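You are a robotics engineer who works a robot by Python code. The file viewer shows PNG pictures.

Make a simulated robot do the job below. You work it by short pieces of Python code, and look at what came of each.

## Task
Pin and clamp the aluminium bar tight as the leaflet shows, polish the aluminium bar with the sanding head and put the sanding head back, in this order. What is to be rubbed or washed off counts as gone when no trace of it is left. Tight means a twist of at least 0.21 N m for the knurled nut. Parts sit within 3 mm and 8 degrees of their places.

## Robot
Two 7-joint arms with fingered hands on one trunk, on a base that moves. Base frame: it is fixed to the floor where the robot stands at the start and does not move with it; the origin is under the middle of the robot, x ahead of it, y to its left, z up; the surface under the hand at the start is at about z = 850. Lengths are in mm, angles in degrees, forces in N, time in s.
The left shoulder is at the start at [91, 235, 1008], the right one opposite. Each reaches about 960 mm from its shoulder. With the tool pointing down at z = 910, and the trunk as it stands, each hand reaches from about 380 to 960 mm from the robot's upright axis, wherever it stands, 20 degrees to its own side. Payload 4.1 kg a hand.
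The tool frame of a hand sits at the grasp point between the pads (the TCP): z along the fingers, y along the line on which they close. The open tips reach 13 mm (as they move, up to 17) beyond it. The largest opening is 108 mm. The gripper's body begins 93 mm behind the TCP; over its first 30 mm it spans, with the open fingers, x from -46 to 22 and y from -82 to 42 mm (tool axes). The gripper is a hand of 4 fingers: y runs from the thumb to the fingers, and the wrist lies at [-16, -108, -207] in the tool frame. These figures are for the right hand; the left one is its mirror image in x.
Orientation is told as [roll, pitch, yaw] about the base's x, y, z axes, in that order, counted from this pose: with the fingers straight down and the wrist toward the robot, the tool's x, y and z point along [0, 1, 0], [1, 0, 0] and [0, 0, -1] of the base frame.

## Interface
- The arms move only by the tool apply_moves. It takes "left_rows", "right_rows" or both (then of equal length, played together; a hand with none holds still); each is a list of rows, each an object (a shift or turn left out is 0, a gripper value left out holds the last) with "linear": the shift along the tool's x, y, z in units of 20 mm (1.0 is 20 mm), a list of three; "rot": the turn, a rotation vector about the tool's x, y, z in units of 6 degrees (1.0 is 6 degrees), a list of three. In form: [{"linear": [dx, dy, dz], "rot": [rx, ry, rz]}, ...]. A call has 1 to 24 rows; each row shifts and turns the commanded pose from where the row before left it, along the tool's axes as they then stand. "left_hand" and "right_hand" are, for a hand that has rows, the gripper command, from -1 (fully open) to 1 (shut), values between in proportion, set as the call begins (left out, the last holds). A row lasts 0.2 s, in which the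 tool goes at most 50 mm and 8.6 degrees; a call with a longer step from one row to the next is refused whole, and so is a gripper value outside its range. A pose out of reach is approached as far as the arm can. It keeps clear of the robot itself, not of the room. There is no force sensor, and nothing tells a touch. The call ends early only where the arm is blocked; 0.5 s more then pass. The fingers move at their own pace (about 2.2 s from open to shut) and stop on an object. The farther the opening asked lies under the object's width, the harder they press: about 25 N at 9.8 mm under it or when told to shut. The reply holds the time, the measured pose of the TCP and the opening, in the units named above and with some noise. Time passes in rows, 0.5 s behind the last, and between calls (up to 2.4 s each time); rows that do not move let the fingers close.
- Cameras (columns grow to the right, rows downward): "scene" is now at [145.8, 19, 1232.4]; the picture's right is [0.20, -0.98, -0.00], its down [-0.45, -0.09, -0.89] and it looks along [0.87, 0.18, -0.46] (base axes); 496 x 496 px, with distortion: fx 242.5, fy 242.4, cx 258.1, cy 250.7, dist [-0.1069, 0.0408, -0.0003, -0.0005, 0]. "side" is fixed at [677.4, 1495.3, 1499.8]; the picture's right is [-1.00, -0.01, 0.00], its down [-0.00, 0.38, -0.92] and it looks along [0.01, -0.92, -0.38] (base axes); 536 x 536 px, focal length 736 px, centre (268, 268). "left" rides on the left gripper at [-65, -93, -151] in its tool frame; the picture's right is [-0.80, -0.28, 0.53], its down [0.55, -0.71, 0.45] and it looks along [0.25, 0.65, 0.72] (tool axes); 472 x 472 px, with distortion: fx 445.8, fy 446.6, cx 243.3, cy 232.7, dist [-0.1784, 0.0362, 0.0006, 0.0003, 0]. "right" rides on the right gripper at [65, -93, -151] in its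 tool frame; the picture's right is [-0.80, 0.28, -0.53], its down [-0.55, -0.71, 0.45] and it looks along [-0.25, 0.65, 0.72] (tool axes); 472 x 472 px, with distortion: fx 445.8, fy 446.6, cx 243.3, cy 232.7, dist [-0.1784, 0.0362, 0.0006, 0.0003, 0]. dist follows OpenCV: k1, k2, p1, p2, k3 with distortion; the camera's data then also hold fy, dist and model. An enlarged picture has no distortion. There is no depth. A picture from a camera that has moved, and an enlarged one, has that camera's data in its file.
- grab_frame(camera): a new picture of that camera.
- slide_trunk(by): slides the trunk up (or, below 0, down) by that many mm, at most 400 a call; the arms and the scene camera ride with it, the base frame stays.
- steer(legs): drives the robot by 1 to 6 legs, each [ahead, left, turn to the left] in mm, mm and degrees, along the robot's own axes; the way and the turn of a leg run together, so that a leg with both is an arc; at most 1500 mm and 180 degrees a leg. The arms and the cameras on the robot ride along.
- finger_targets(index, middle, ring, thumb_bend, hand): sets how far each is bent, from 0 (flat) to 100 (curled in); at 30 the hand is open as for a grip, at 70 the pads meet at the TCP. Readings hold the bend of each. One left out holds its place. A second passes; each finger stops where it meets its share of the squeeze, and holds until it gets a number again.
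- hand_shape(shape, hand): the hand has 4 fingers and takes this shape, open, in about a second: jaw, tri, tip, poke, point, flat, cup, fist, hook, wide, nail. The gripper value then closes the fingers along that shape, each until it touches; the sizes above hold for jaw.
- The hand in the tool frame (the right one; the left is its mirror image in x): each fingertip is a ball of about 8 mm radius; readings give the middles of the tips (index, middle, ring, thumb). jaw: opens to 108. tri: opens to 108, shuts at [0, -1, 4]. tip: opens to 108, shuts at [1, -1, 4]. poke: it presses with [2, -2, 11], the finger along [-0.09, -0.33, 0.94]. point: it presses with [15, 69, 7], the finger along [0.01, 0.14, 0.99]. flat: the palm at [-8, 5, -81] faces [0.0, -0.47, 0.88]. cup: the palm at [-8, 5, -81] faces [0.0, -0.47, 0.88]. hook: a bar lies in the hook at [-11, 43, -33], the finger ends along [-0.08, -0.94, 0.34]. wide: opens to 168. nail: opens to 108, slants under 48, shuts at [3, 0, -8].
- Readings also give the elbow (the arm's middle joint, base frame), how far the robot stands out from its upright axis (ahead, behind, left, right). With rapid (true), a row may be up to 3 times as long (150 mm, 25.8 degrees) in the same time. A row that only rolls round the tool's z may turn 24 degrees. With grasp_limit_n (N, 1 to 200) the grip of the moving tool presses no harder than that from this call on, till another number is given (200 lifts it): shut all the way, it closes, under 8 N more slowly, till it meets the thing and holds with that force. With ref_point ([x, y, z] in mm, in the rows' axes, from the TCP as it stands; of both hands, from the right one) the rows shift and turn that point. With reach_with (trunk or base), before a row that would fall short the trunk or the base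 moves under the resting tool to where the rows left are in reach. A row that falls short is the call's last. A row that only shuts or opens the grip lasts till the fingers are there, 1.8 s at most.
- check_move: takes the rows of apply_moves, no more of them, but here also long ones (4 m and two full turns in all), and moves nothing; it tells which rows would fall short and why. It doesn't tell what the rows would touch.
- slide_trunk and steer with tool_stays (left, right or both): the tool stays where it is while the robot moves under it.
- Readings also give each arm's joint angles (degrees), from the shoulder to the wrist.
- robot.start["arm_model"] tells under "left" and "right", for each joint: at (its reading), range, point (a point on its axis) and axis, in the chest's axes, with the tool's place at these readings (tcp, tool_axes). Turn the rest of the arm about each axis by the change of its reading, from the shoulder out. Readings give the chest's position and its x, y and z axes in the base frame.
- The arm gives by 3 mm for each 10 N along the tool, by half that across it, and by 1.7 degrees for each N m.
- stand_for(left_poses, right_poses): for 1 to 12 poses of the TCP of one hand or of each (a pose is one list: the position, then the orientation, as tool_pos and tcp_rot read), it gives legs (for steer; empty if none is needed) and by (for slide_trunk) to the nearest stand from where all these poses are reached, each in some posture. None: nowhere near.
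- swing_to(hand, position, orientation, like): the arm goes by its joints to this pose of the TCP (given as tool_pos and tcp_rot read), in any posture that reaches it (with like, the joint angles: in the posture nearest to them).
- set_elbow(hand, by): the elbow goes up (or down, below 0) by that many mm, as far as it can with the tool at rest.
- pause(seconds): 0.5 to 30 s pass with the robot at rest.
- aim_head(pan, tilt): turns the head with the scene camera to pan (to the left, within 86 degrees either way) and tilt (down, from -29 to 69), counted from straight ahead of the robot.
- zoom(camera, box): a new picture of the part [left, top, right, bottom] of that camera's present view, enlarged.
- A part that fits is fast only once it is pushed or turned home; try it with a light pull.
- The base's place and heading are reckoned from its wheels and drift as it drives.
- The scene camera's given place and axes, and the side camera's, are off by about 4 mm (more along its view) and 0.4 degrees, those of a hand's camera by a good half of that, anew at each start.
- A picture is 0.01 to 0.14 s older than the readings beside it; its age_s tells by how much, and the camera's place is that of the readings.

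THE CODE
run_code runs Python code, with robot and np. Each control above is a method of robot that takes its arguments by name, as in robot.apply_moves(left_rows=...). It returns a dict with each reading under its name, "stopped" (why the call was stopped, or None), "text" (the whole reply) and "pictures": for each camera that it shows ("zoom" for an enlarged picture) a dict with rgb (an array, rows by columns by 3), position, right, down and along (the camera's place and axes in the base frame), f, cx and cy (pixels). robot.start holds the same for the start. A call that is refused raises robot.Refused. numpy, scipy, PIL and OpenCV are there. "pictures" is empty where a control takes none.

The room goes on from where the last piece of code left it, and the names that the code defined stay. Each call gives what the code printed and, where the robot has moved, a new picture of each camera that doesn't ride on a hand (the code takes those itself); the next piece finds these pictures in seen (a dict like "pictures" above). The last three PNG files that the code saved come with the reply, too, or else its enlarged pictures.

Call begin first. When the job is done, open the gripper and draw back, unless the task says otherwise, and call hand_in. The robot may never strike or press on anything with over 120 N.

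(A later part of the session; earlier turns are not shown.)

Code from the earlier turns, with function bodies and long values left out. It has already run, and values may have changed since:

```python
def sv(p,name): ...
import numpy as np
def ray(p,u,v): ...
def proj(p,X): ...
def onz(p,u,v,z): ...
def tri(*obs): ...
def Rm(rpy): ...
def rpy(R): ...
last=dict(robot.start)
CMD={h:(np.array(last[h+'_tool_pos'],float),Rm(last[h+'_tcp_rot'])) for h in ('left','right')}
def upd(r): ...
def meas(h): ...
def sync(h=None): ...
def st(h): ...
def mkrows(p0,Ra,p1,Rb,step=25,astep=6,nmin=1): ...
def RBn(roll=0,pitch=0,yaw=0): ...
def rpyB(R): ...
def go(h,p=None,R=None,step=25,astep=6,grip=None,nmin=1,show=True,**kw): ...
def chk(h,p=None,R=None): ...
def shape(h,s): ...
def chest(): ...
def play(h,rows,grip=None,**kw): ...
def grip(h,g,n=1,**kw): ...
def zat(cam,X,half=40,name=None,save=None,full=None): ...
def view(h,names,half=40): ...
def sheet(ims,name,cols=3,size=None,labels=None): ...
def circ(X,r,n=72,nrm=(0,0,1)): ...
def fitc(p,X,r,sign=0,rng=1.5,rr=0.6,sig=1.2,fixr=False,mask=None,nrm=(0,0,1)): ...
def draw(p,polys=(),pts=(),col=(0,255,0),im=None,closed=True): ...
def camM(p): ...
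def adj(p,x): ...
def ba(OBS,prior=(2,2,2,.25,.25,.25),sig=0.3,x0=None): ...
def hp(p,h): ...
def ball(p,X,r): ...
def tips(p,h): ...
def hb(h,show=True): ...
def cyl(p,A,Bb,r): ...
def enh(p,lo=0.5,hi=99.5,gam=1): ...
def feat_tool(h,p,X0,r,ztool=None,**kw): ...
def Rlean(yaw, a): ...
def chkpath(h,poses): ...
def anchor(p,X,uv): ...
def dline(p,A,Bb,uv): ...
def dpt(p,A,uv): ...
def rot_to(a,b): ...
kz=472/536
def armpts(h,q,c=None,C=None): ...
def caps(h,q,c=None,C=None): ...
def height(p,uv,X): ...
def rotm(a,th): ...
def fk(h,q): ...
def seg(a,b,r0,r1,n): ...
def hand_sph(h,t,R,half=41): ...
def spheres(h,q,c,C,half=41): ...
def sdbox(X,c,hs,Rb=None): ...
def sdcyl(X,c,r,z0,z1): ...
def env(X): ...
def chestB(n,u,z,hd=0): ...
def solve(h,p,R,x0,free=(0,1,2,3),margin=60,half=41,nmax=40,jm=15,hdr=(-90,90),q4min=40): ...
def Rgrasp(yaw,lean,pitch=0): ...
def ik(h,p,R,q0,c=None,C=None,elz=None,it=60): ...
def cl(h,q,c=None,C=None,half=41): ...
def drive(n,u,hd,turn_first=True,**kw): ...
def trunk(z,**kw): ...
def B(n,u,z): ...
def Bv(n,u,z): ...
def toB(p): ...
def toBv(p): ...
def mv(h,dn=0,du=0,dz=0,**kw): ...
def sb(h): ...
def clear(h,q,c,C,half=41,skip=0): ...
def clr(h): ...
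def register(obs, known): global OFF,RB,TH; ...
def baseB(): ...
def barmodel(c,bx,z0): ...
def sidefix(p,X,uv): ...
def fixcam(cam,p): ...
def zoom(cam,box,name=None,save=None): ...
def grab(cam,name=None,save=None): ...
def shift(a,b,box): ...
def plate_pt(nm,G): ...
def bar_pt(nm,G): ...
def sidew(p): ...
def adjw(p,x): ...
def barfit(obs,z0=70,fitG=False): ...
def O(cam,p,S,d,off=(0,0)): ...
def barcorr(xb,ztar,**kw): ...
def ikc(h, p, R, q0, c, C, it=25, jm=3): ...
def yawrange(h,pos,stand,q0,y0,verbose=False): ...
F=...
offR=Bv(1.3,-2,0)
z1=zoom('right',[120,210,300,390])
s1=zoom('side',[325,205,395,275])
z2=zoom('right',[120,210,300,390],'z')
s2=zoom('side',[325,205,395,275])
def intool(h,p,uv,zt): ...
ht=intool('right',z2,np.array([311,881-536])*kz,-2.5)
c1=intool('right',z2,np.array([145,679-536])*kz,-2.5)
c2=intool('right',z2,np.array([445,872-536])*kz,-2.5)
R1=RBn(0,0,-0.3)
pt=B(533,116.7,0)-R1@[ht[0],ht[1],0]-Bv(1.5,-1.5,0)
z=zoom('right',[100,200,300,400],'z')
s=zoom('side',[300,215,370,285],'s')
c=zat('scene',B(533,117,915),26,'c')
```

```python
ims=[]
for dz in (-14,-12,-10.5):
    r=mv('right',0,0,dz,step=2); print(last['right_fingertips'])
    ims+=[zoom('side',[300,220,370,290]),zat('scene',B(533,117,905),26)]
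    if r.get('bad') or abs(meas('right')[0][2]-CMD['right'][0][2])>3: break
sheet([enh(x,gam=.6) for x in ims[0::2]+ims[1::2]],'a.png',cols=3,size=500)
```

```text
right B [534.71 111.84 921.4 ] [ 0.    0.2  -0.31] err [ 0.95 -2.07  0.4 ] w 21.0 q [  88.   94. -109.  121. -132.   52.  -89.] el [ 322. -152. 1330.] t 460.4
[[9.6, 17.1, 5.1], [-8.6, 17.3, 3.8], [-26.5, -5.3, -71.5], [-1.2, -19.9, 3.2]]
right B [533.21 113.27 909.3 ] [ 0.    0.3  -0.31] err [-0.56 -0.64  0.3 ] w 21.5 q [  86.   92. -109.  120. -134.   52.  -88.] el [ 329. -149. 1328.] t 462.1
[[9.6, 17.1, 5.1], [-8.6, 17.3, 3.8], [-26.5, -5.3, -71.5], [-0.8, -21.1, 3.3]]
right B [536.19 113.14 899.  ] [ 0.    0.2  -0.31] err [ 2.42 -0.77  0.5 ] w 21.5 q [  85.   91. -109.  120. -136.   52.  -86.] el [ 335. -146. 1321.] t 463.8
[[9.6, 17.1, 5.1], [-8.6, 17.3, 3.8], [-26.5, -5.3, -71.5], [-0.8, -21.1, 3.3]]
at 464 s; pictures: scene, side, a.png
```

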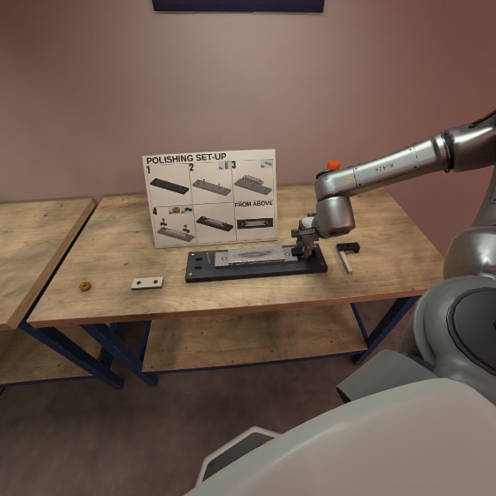

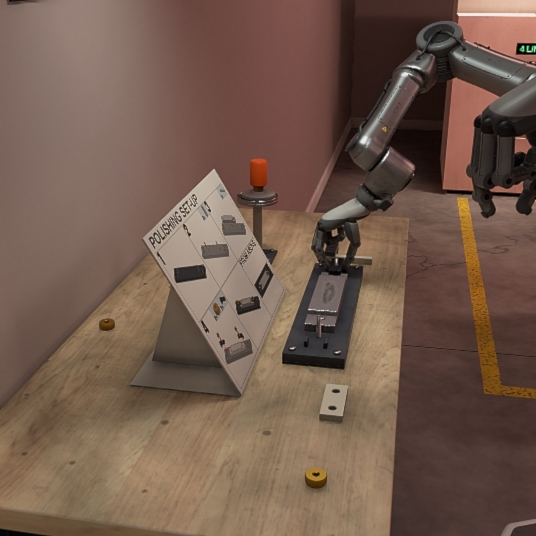

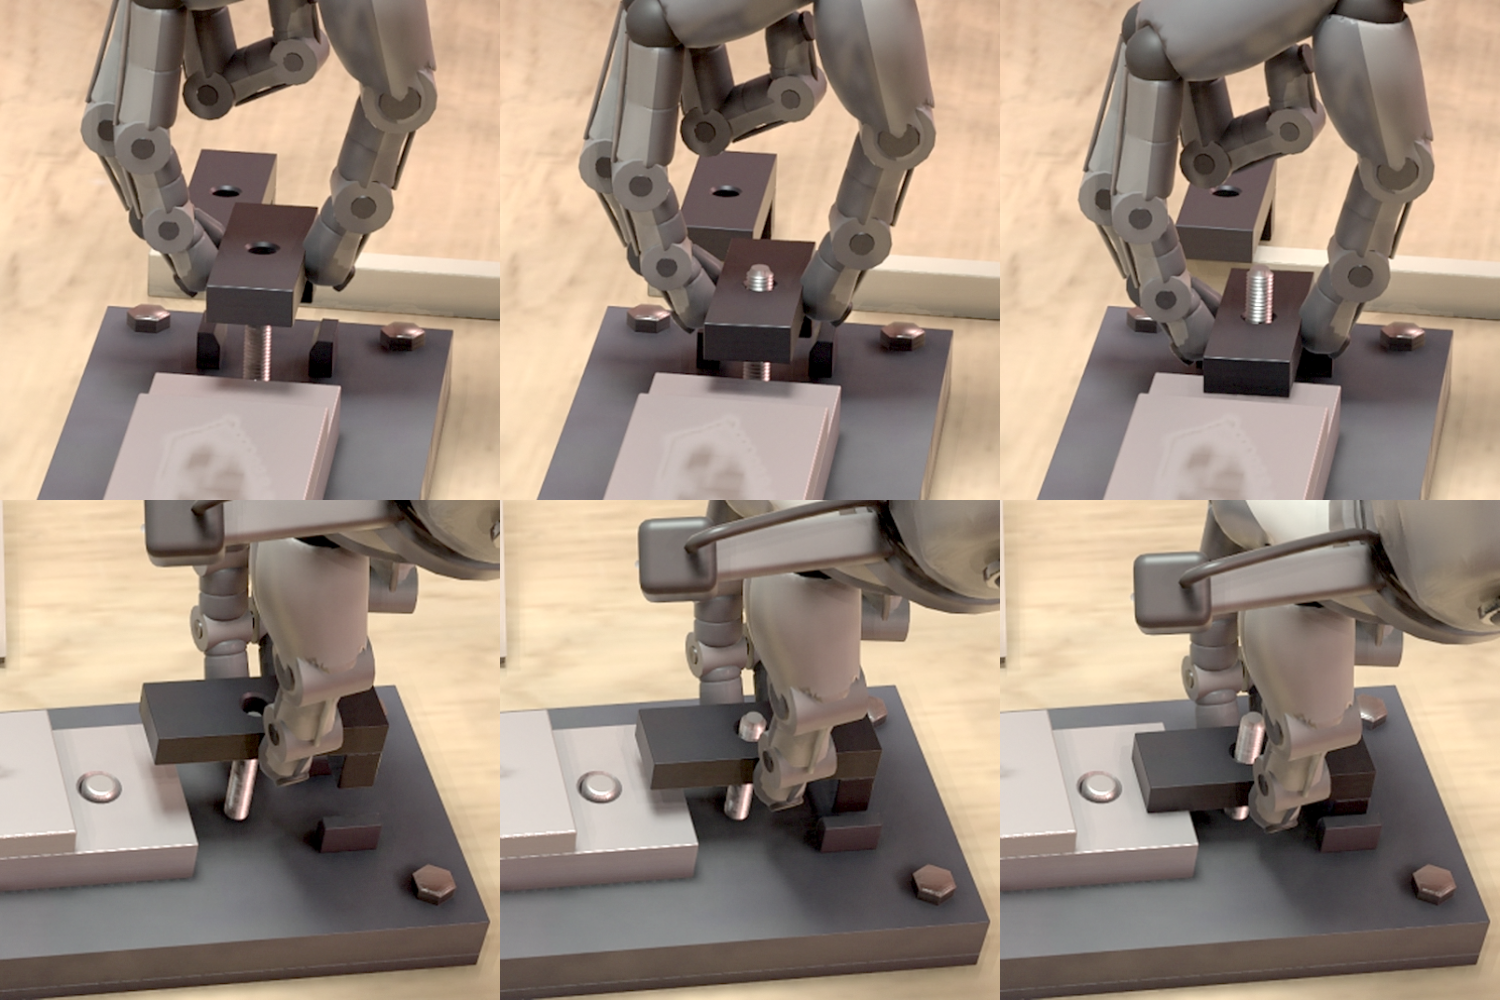

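```python
mv('right',0,0,-1,step=1,show=False)
grip('right',0.2); grip('right',0.2,3)
mv('right',0,0,60,step=10,show=False)
a=zoom('side',[300,220,370,290]); b=zat('scene',B(533,117,900),26)
go('right',B(561,-47-4.5,950)-offR,RBn(0,0,0),step=15)
go('right',B(561,-47-4.5,895)-offR,RBn(0,0,0),step=6)
z=zoom('right',[120,230,300,410],'z'); t,R=hp(z,'right')
sheet([enh(a,gam=.6),enh(b,gam=.6),draw(z,[ball(z,X,7.5) for X in tips(z,'right')],im=enh(z,gam=.6)),enh(zoom('side',[295,205,365,275]),gam=.6)],'a.png',cols=2,size=536)
```

```text
grip 0.2 w 43.3 [[9.6, 29.2, 4.0], [-8.9, 28.9, 4.9], [-26.7, -7.7, -60.4], [-2.1, -30.1, 2.6]] [54.0, 54.0, 95.0, 53.0]
grip 0.2 w 43.3 [[9.6, 29.2, 4.0], [-8.9, 28.9, 4.9], [-26.7, -7.7, -60.4], [-2.1, -30.1, 2.6]] [54.0, 54.0, 95.0, 53.0]
right B [560.15 -50.71 949.  ] [ 0.    0.3  -0.31] err [ 0.45 -1.21 -1.  ] w 43.3 q [  82.  113. -109.  106. -110.   32. -129.] el [ 215. -219. 1342.] t 471.2
right B [561.07 -50.22 894.5 ] [ 0.    0.2  -0.31] err [ 1.37 -0.72 -0.5 ] w 43.3 q [  84.  107. -118.  105. -123.   27. -114.] el [ 252. -207. 1332.] t 473.7
at 474 s; pictures: scene, side, a.png
```

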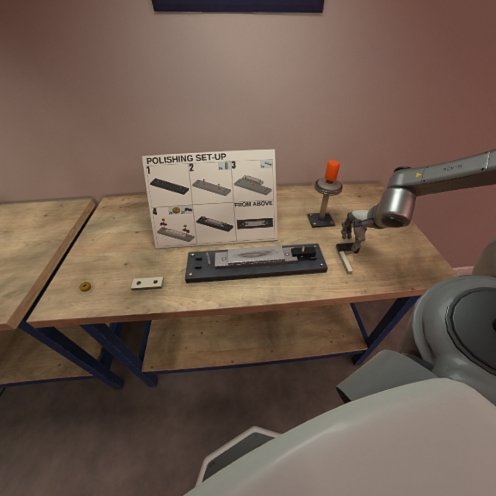

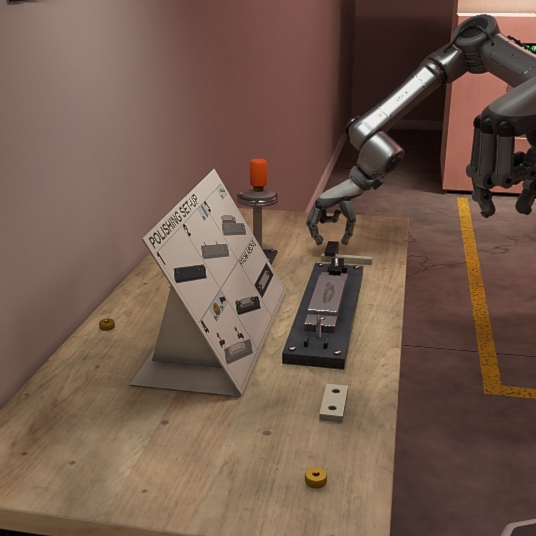

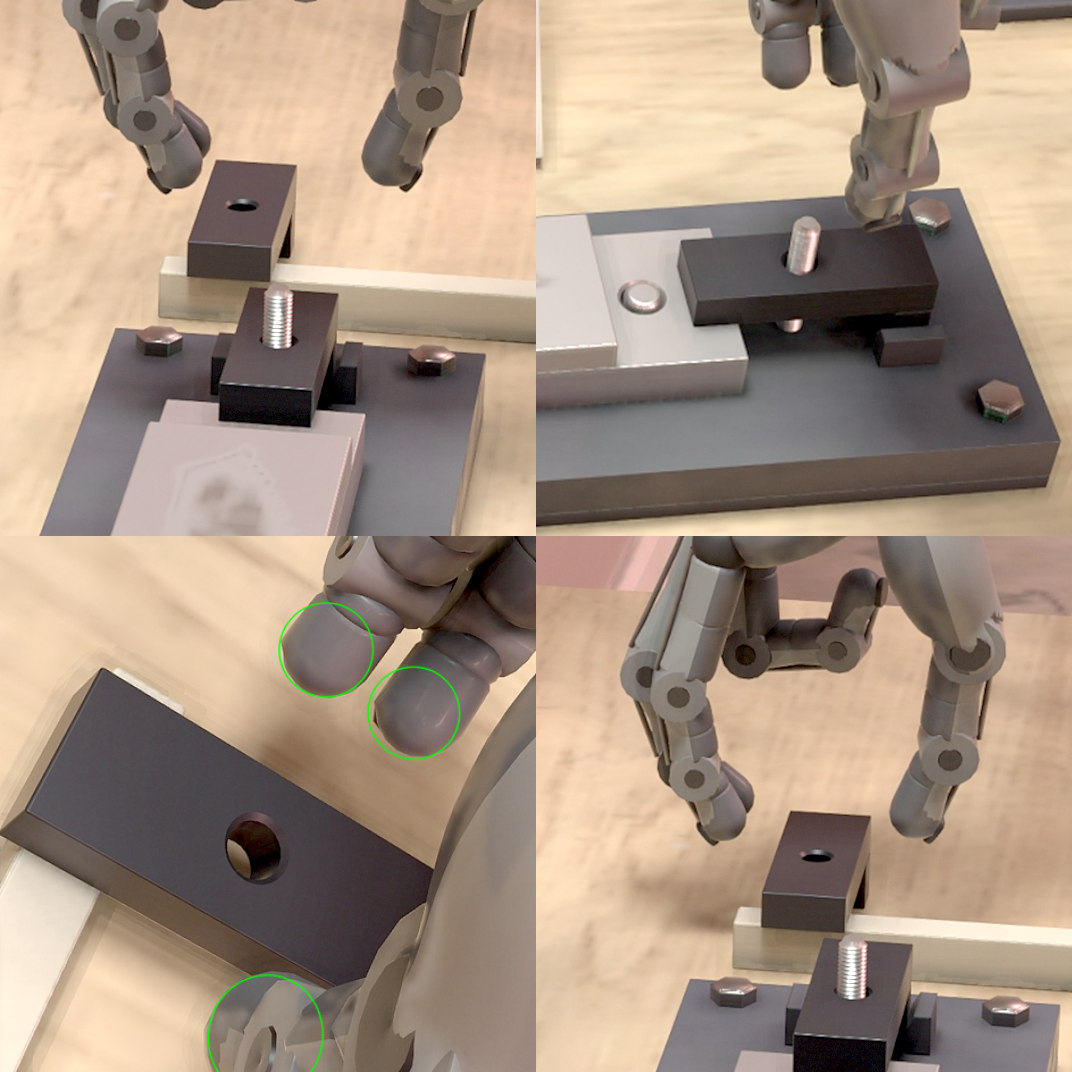

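```python
mv('right',0,0,-19,step=3,show=False)
grip('right',1.0,grasp_limit_n=12); grip('right',1.0,3)
z1=zoom('right',[120,210,300,390])
mv('right',0,0,12,step=2); print(last['right_fingertips'])
z2=zoom('right',[120,210,300,390],'z'); s2=zoom('side',[295,205,365,275])
sheet([enh(x,gam=.6) for x in (z1,z2,s2)],'a.png',cols=3,size=536)
mv('right',0,0,80,step=10,show=False)
W=[(B(500,200,970),RBn(0,0,-10)),(B(490,380,970),RBn(0,0,-50)),(B(490,400,970),RBn(0,0,-115)),(B(500,410,970),RBn(0,0,-180)),(B(531,410,965),RBn(0,0,-180)),(B(531,410,898),RBn(0,0,-180))]
chkpath('right',W)
```

```text
grip 1.0 w 21.3 [[10.0, 16.0, 3.9], [-10.6, 16.6, 3.3], [-26.9, -6.8, -65.4], [-0.8, -20.4, 2.8]] [63.0, 63.0, 98.0, 60.0]
grip 1.0 w 21.3 [[8.8, 17.1, 4.1], [-10.6, 16.6, 3.3], [-26.4, -4.4, -71.3], [-0.8, -20.4, 2.8]] [64.0, 63.0, 100.0, 60.0]
right B [560.7  -50.91 887.8 ] [ 0.    0.   -0.21] err [ 1.   -1.41 -0.2 ] w 20.9 q [  82.  106. -118.  105. -125.   26. -112.] el [ 256. -203. 1331.] t 479.8
[[8.8, 17.1, 4.1], [-10.6, 16.6, 3.3], [-26.4, -4.4, -71.3], [-0.8, -20.4, 2.8]]
every row is in reach
right fingertips at the last pose, as now bent (base frame): [[580.0, 286.0, 895.0], [583.0, 305.0, 895.0], [607.0, 318.0, 970.0], [619.0, 289.0, 896.0]]
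at 482 s; pictures: scene, side, a.png
```

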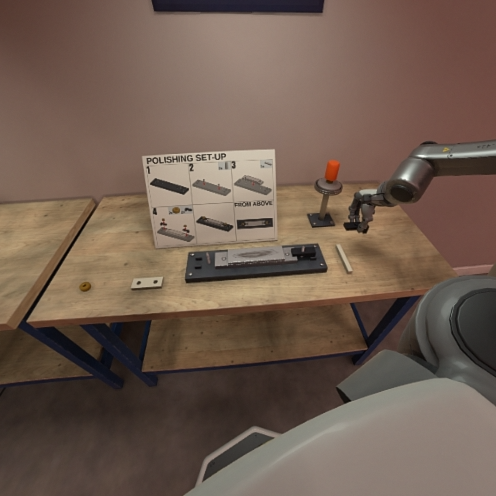

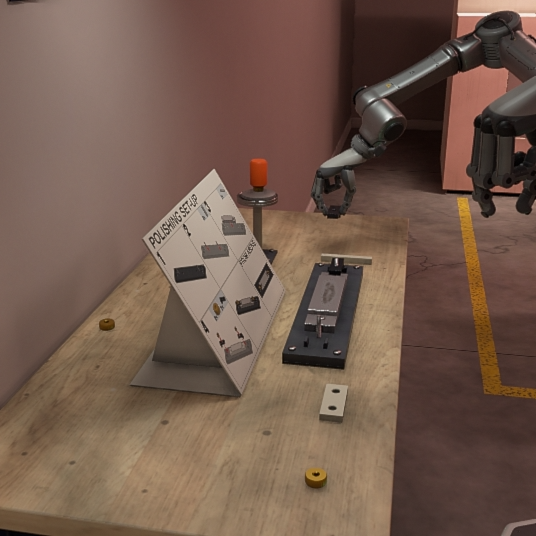

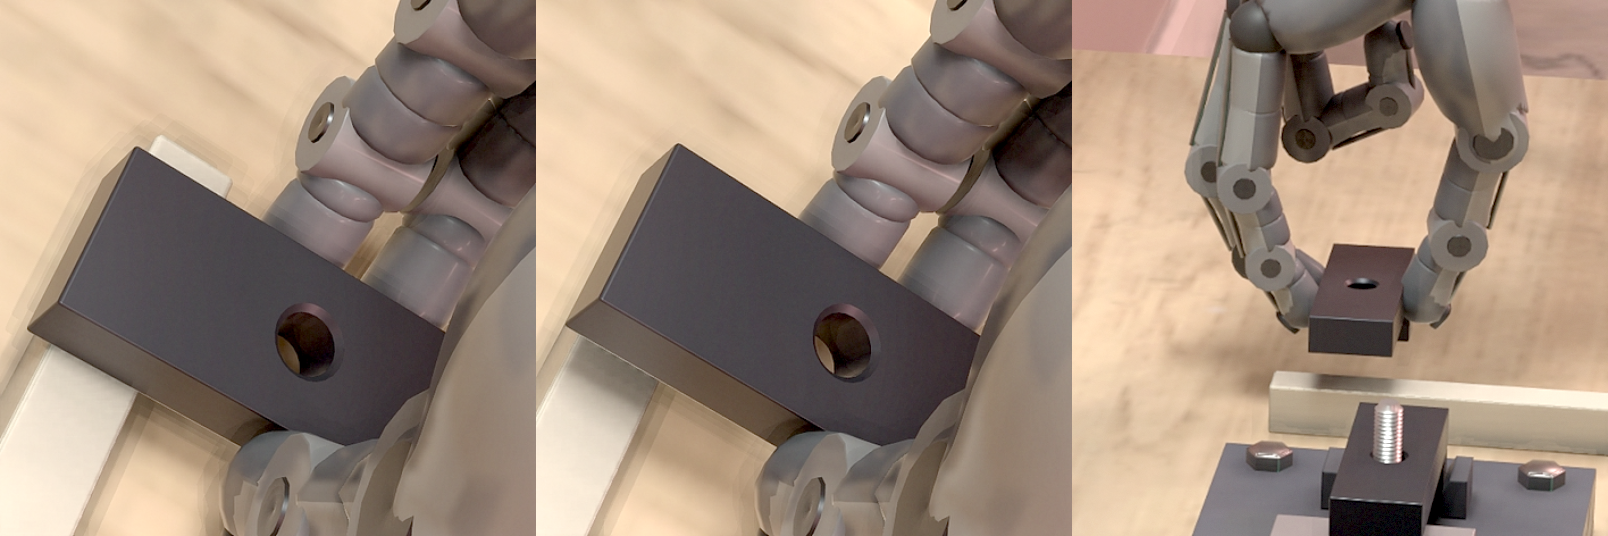

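```python
ht=intool('right',z2,np.array([845-536,344])*kz,-2.5); print(ht)
W=[(B(500,200,970),RBn(0,0,-10)),(B(490,380,970),RBn(0,0,-50)),(B(480,400,970),RBn(0,0,-100)),(B(480,405,970),RBn(0,0,-140)),(B(485,410,970),RBn(0,0,-180))]
for p,R in W:
    r=go('right',p,R,step=15,astep=5); d=clr('right')
    if r.get('bad') or last['right_gripper_width']<15 or min(v[0] for v in d.values())<25: break
q=np.array(last['right_joint angles'])
for p in (B(531,410,965),B(531,410,898)):
    q,e=ik('right',p,RBn(0,0,-180),q); print(np.round(q),e,cl('right',q,half=25))
sheet([enh(zoom('right',[120,210,300,390]),gam=.6),zoom('side',[200,130,440,370])],'a.png',cols=2,size=536)
```

```text
[ 4.62 -2.31 -2.5 ]
right B [499.81 199.97 969.3 ] [ 0.1  -0.1  -9.91] err [-0.19 -0.03 -0.7 ] w 20.5 q [  93.   82. -102.  127. -125.   74.  -73.] el [ 376.  -89. 1343.] t 486.2
   clear {'leaf': (129, 0), 'gusset': (154, 1), 'wall': (508, 22), 'table': (265, 21), 'sander': (186, 7)}
right B [489.81 380.51 970.3 ] [  0.1    0.2  -49.71] err [-0.19  0.51  0.3 ] w 20.4 q [  94.   44.  -94.   98. -103.  101.  -35.] el [ 448.  146. 1304.] t 489.4
   clear {'leaf': (144, 0), 'gusset': (163, 1), 'wall': (467, 30), 'table': (264, 21), 'sander': (277, 33)}
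right B [480.4  398.34 971.6 ] [   0.2    -0.1  -100.01] err [ 0.4  -1.66  1.6 ] w 19.7 q [  98.   36. -107.   76.  -71.  101.   -4.] el [ 442.  207. 1315.] t 492.9
   clear {'leaf': (176, 17), 'gusset': (163, 17), 'wall': (402, 22), 'table': (268, 21), 'sander': (314, 33)}
right B [481.8  403.71 969.9 ] [   0.2     0.1  -140.01] err [ 1.8  -1.29 -0.1 ] w 19.6 q [  93.   38. -104.   67.  -54.  100.   24.] el [ 448.  182. 1284.] t 495.0
   clear {'leaf': (128, 22), 'gusset': (135, 22), 'wall': (341, 22), 'table': (268, 21), 'sander': (283, 33)}
right B [486.23 408.65 970.3 ] [ -0.2   -0.1  179.69] err [ 1.23 -1.35  0.3 ] w 19.6 q [  88.   45. -102.   69.  -41.   87.   53.] el [ 454.  127. 1272.] t 497.3
   clear {'leaf': (96, 22), 'gusset': (107, 22), 'wall': (314, 22), 'table': (253, 22), 'sander': (251, 33)}
[  87.   40. -104.   55.  -40.   93.   46.] 0.007251342632873952 {'leaf': (56, 22), 'gusset': (88, 22), 'wall': (271, 22), 'table': (247, 22), 'sander': (250, 30)}
[  82.   37. -105.   50.  -41.   90.   42.] 0.0029116925011455253 {'leaf': (25, 22), 'gusset': (25, 22), 'wall': (273, 22), 'table': (182, 22), 'sander': (237, 30)}
at 497 s; pictures: scene, side, a.png
```

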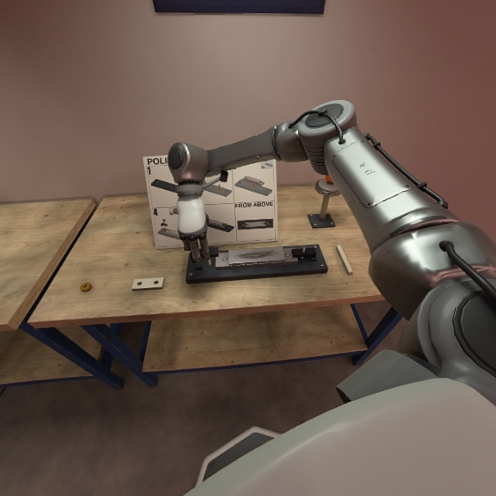

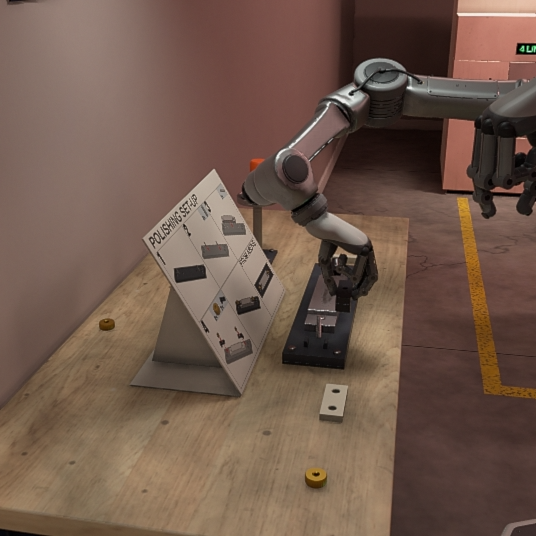

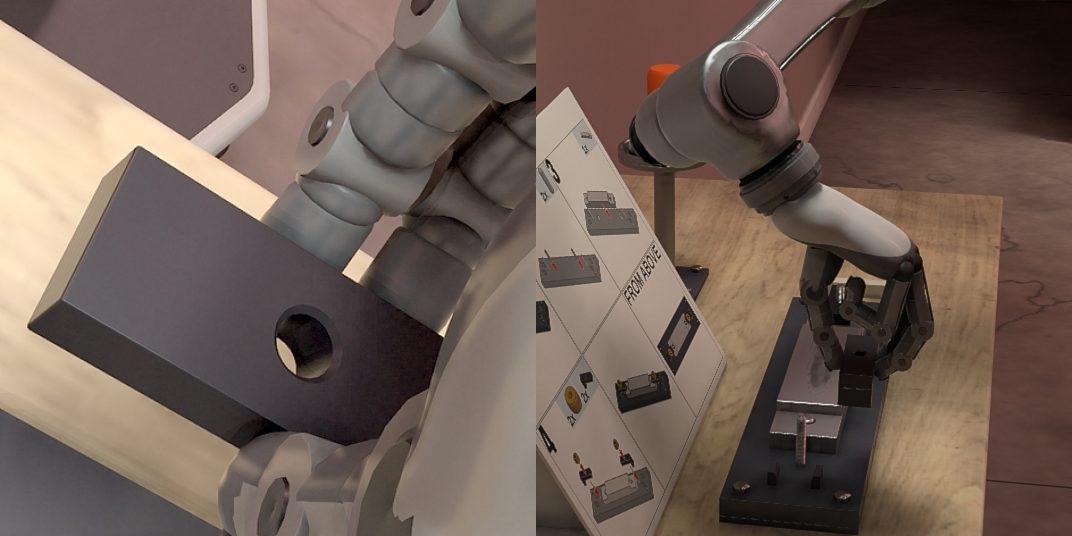

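```python
R1=RBn(0,0,-180.1)
pt=B(533,405.9,0)-R1@[ht[0],ht[1],0]-Bv(1.2,-1.3,0)
go('right',[pt[0],pt[1],965],R1,step=8)
go('right',[pt[0],pt[1],935],R1,step=5); clr('right')
z=zoom('right',[100,200,300,400],'z'); s=zoom('side',[285,280,360,355],'s'); c=zat('scene',B(533,406,915),26,'c')
sheet([enh(x,gam=.6) for x in (z,s,c)]+[zoom('side',[180,150,340,310])],'a.png',cols=2,size=536)
```

```text
right B [530.48 410.09 964.9 ] [ -0.2    0.1  179.69] err [ 0.98 -1.73 -0.1 ] w 19.6 q [  88.   41. -103.   56.  -40.   93.   47.] el [ 456.  151. 1257.] t 499.0
right B [531.34 409.85 936.  ] [ -0.1    0.2  179.69] err [ 1.84 -1.97  1.  ] w 19.7 q [  85.   40. -103.   55.  -41.   91.   45.] el [ 453.  155. 1239.] t 500.7
   clear {'leaf': (47, 22), 'gusset': (66, 22), 'wall': (274, 22), 'table': (224, 22), 'sander': (241, 30)}
at 501 s; pictures: scene, side, a.png
```

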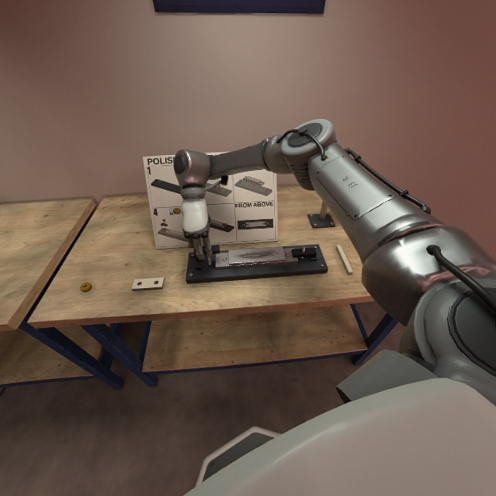

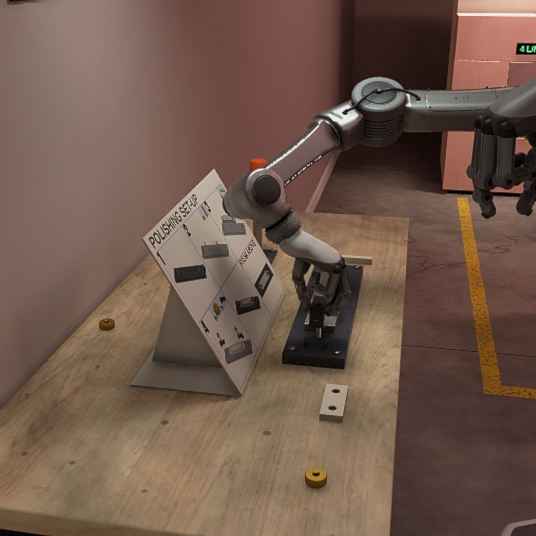

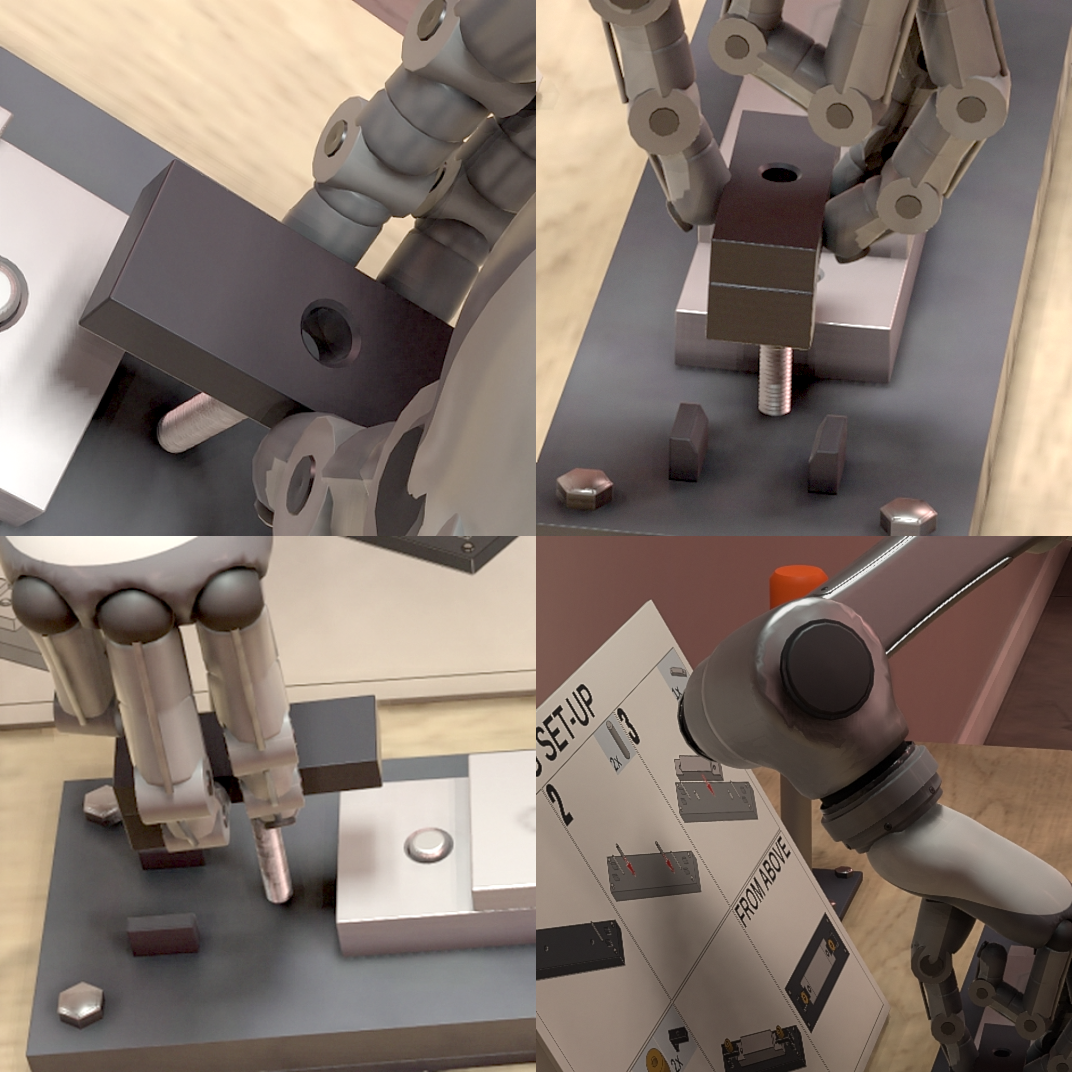

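```python
mv('right',-0.3,0.9,-2,step=1,show=False)
ims=[]
for dz in (-12,-12,-11):
    r=mv('right',0,0,dz,step=2); d=clr('right')
    ims+=[zoom('side',[285,285,360,360]),zat('scene',B(533,406,905),26)]
    if r.get('bad') or abs(meas('right')[0][2]-CMD['right'][0][2])>3 or d['leaf'][0]<15: break
sheet([enh(x,gam=.6) for x in ims[0::2]+ims[1::2]],'a.png',cols=3,size=500)
```

```text
right B [530.97 410.69 921.3 ] [ -0.1    0.2  179.69] err [ 1.77 -2.03  0.3 ] w 20.1 q [  84.   39. -104.   54.  -42.   90.   45.] el [ 455.  163. 1232.] t 503.5
   clear {'leaf': (41, 22), 'gusset': (53, 22), 'wall': (275, 22), 'table': (209, 22), 'sander': (240, 30)}
right B [529.38 410.99 911.1 ] [ -0.1    0.2  179.69] err [ 0.18 -1.73  2.1 ] w 20.2 q [  83.   38. -104.   53.  -42.   90.   44.] el [ 454.  164. 1223.] t 505.2
   clear {'leaf': (36, 22), 'gusset': (42, 22), 'wall': (276, 22), 'table': (198, 22), 'sander': (238, 30)}
right B [529.41 411.92 899.  ] [ -0.2    0.2  179.69] err [ 0.2  -0.81  1.  ] w 20.1 q [  82.   38. -104.   52.  -42.   90.   44.] el [ 452.  166. 1215.] t 506.9
   clear {'leaf': (31, 22), 'gusset': (32, 22), 'wall': (276, 22), 'table': (188, 22), 'sander': (236, 30)}
at 507 s; pictures: scene, side, a.png
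```

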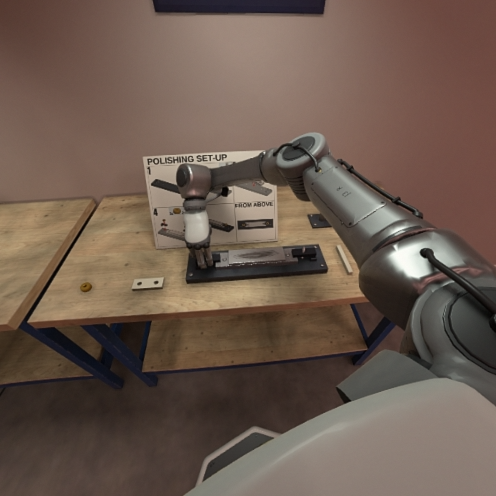

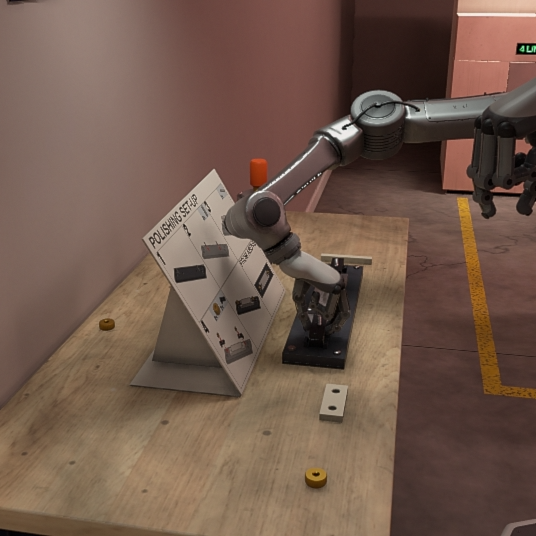

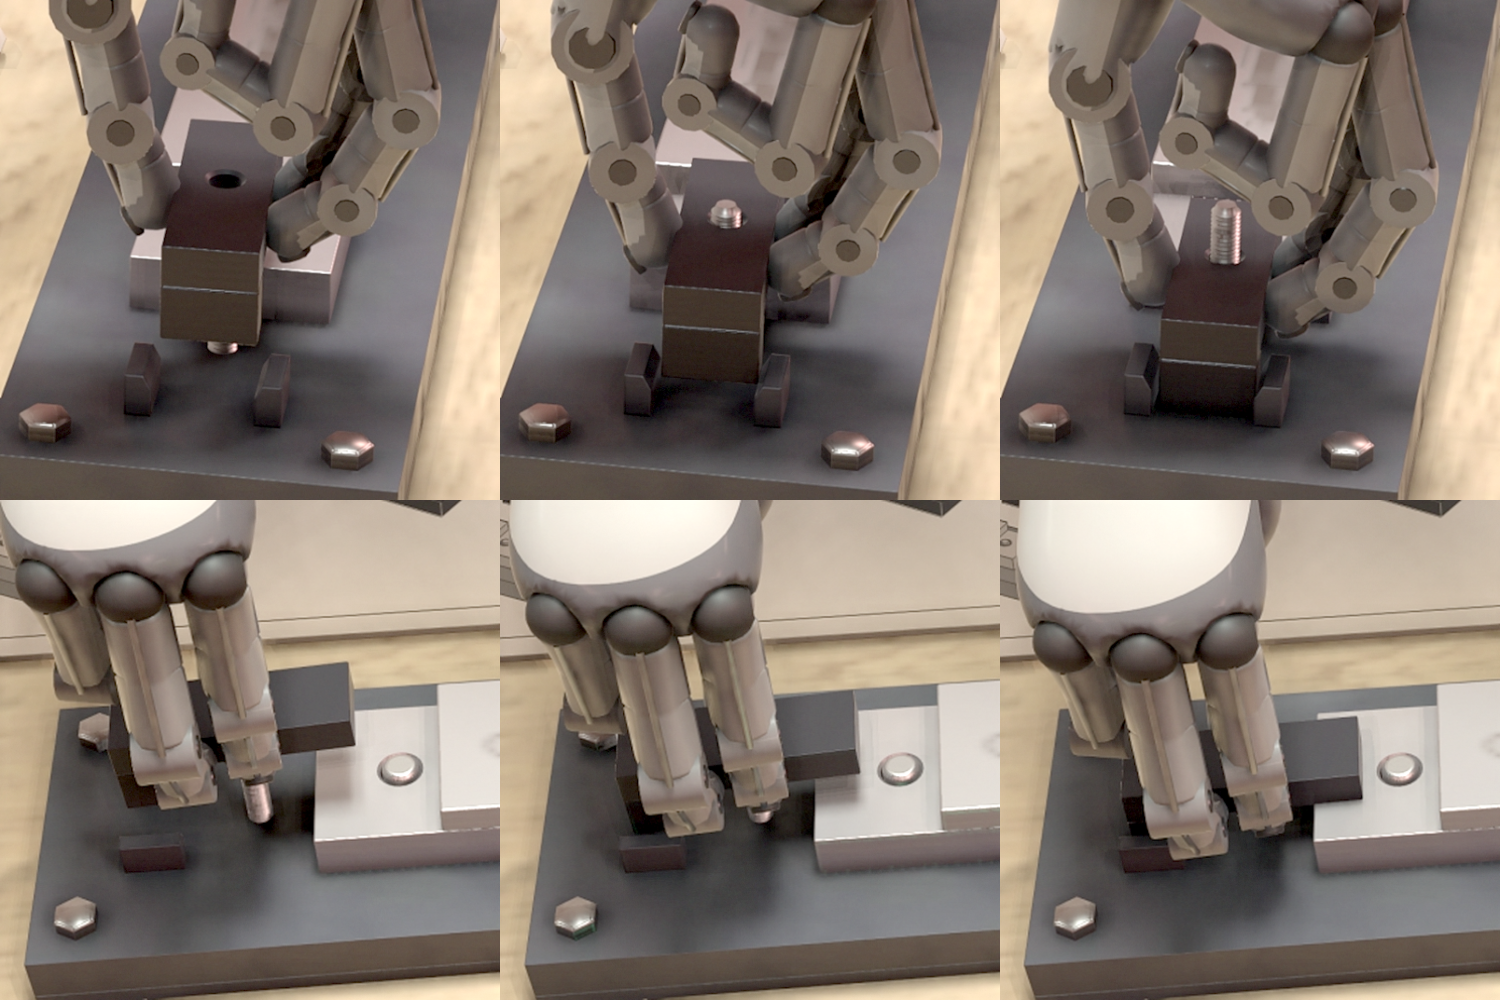

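```python
mv('right',0,0,-0.7,step=1,show=False)
grip('right',0.2); grip('right',0.2,3)
mv('right',0,0,70,step=8,show=False)
go('right',B(490,410,980),RBn(0,0,-180),step=12,show=False)
go('right',B(480,400,990),RBn(0,0,-100),astep=7,show=False)
go('right',B(470,360,1000),RBn(0,0,-10),astep=7); clr('right')
F['studL']=B(533,405.9,917.8); F['studR']=B(533,116.7,917.8)
sheet([enh(zat('right',F['studL']-[0,0,15],70),gam=.7),enh(zoom('side',[280,245,380,365]),gam=.7) if False else enh(zoom('side',[270,245,390,365]),gam=.7),enh(zoom('scene',[180,190,335,345]),gam=.7)],'a.png',cols=3,size=536)
```

```text
grip 0.2 w 41.9 [[9.1, 28.5, 4.8], [-8.5, 28.5, 3.8], [-27.2, -7.9, -60.9], [-2.2, -30.0, 3.1]] [54.0, 54.0, 96.0, 54.0]
grip 0.2 w 42.5 [[9.1, 28.5, 4.8], [-8.5, 28.5, 3.8], [-27.5, -6.7, -60.0], [-2.2, -30.0, 3.1]] [54.0, 54.0, 95.0, 54.0]
right B [ 469.78  358.96 1002.2 ] [  0.3   -0.2  -10.01] err [-0.22 -1.04  2.2 ] w 42.5 q [ 108.   55. -108.  118. -111.   78.  -58.] el [ 423.   90. 1395.] t 519.1
   clear {'leaf': (171, 0), 'gusset': (176, 1), 'wall': (498, 33), 'table': (296, 21), 'sander': (329, 7)}
at 519 s; pictures: scene, side, a.png
```

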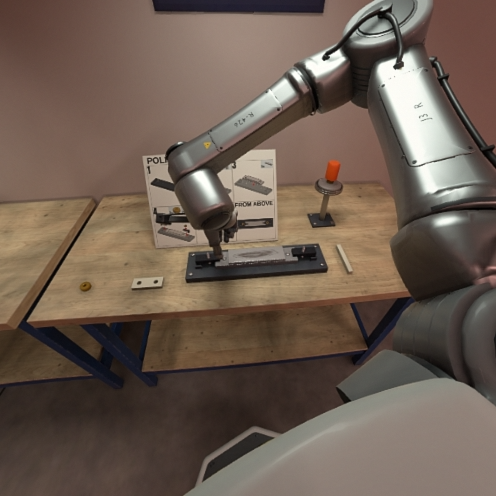

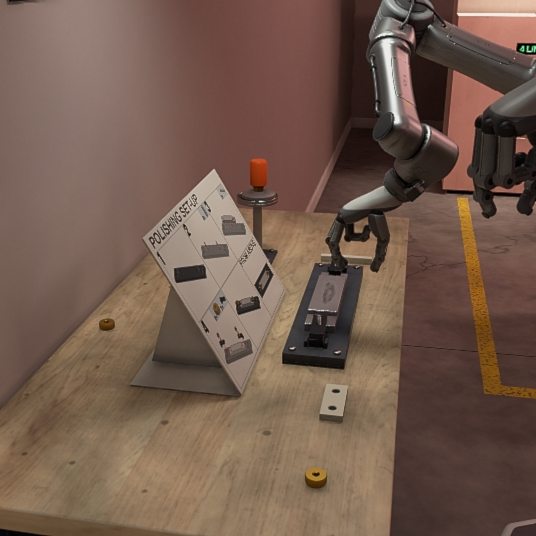

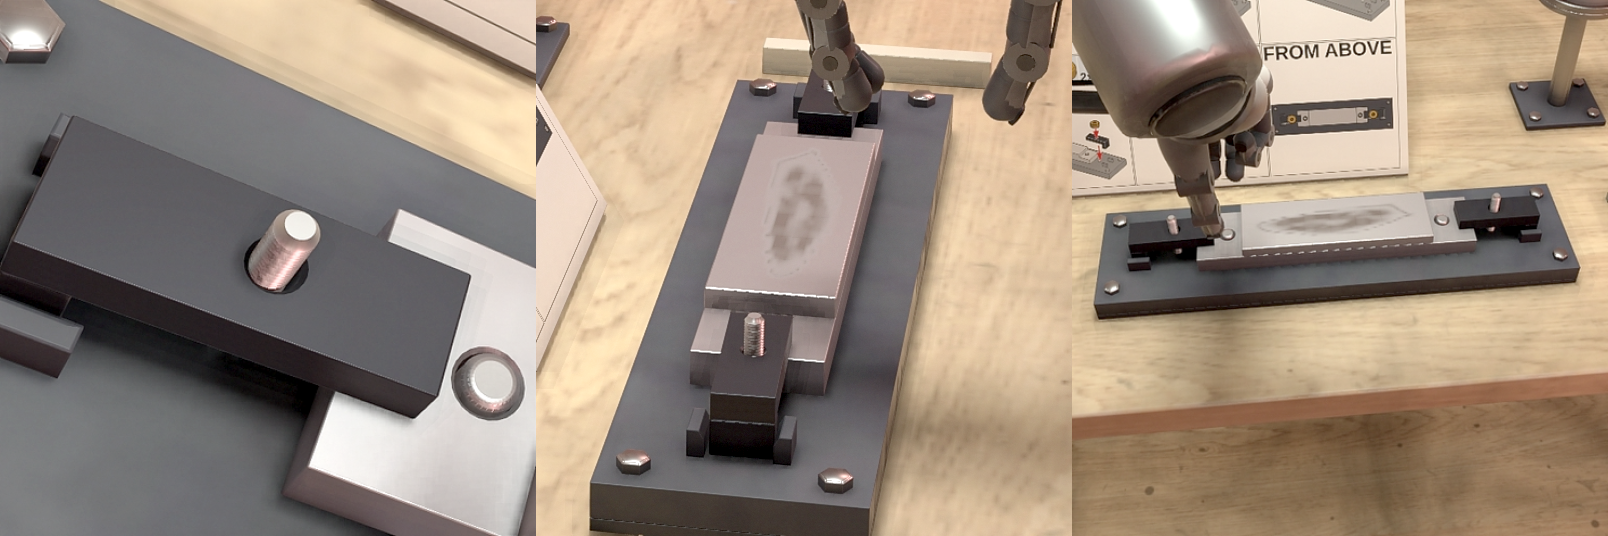

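```python
go('right',B(470,250,1150),RBn(0,0,0),step=25,show=False)
go('right',B(470,0,1200),RBn(0,0,0),step=25)
drive(-130,300,0); trunk(1200); sb('right'); sb('left')
upd(robot.aim_head(pan=0,tilt=45))
shape('left','tri'); grip('left',0.1); grip('left',0.1,3)
F.update({'nut1':B(482,785,862),'pinL':B(533,359.4,891),'pinR':B(533,163.2,891)})
V=[]
for n,u,z,yw in [(450,400,1020,-10),(480,330,1020,-60),(470,800,990,0),(460,830,960,-60)]:
    r=go('left',B(n,u,z),RBn(0,0,yw),step=25,astep=7); view('left',F,half=45)
    if r.get('bad'): break
ims=[(v['z'][k],f'{i} {k}') for i,v in enumerate(V) for k in v['z']]
sheet([a for a,b in ims],'b.png',cols=6,size=236,labels=[b for a,b in ims])
sheet([v['z']['nut1'] for v in V[2:]]+[zoom('side',[291,452,341,502],'sn')],'a.png',cols=3,size=472)
```

```text
right B [ 470.03   -1.11 1199.9 ] [ 0.1   0.   -0.21] err [ 0.03 -1.11 -0.1 ] w 42.5 q [ 128.  128. -102.  119.  -95.   84. -141.] el [ 146. -248. 1297.] t 524.7
base [-123.47  306.8     0.69] []
chest [-125.5   303.14 1200.3 ]
right B [ 282.46 -199.39 1181.4 ] [  0.3   -0.1  -23.61] err [0. 0. 0.] w 42.5 q [ 127.  128. -102.  119.  -95.   84. -141.] el [-111. -296. 1280.] t 528.3
left B [ 439.1   621.05 1246.9 ] [0.1  0.   0.79] err [0. 0. 0.] w 20.8 q [ 87.  88. -53. 126.  86. -84.  61.] el [ 108.  874. 1336.] t 528.3
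[[-9.1, 61.1, 3.9], [9.3, 56.8, 4.2], [26.7, -8.4, -59.9], [6.5, -61.1, 2.4]] 103.3 [30.0, 33.0, 95.0, 31.0]
grip 0.1 w 48.6 [[-9.6, 31.8, 3.5], [9.0, 30.2, 4.3], [26.7, -8.4, -59.9], [3.3, -31.2, 2.7]] [52.0, 53.0, 95.0, 52.0]
grip 0.1 w 49.4 [[-9.6, 31.8, 3.5], [8.8, 31.9, 3.7], [26.7, -8.4, -59.9], [3.7, -32.9, 3.2]] [52.0, 52.0, 95.0, 51.0]
left B [ 449.86  397.65 1018.5 ] [  0.     0.   -10.11] err [-0.14 -2.35 -1.5 ] w 49.4 q [ 74.  55. -71. 133.  49. -84.  84.] el [ 269.  768. 1200.] t 536.0
0 cam in tool [ -64.56  -94.55 -151.2 ] in cmd [ -66.71  -94.4  -149.7 ] ['studL', 'pinL']
left B [ 480.19  328.7  1018.9 ] [ -0.3    0.   -60.11] err [ 0.19 -1.3  -1.1 ] w 49.4 q [ 79.  52. -70. 117.  76. -54.  25.] el [ 284.  743. 1216.] t 538.0
1 cam in tool [ -64.42  -94.55 -150.86] in cmd [ -63.92  -93.45 -150.1 ] ['studR', 'pinL', 'pinR', 'clN', 'clF']
left B [469.79 798.26 987.4 ] [-0.2  -0.1   0.19] err [-0.21 -1.74 -2.6 ] w 49.4 q [ 53.  96. -67. 116.  64. -42.  49.] el [  37.  911. 1273.] t 543.1
2 cam in tool [ -64.43  -91.51 -151.04] in cmd [ -65.94  -91.77 -148.5 ] ['nut1']
left B [459.78 829.62 957.7 ] [  0.    -0.5  -60.11] err [-0.22 -0.38 -2.3 ] w 49.4 q [ 54.  88. -59.  86. 128. -61. -61.] el [  86.  904. 1241.] t 545.4
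3 cam in tool [ -64.49  -91.63 -150.61] in cmd [ -64.69  -92.85 -147.5 ] ['nut1']
at 545 s; pictures: scene, side, b.png, a.png
```

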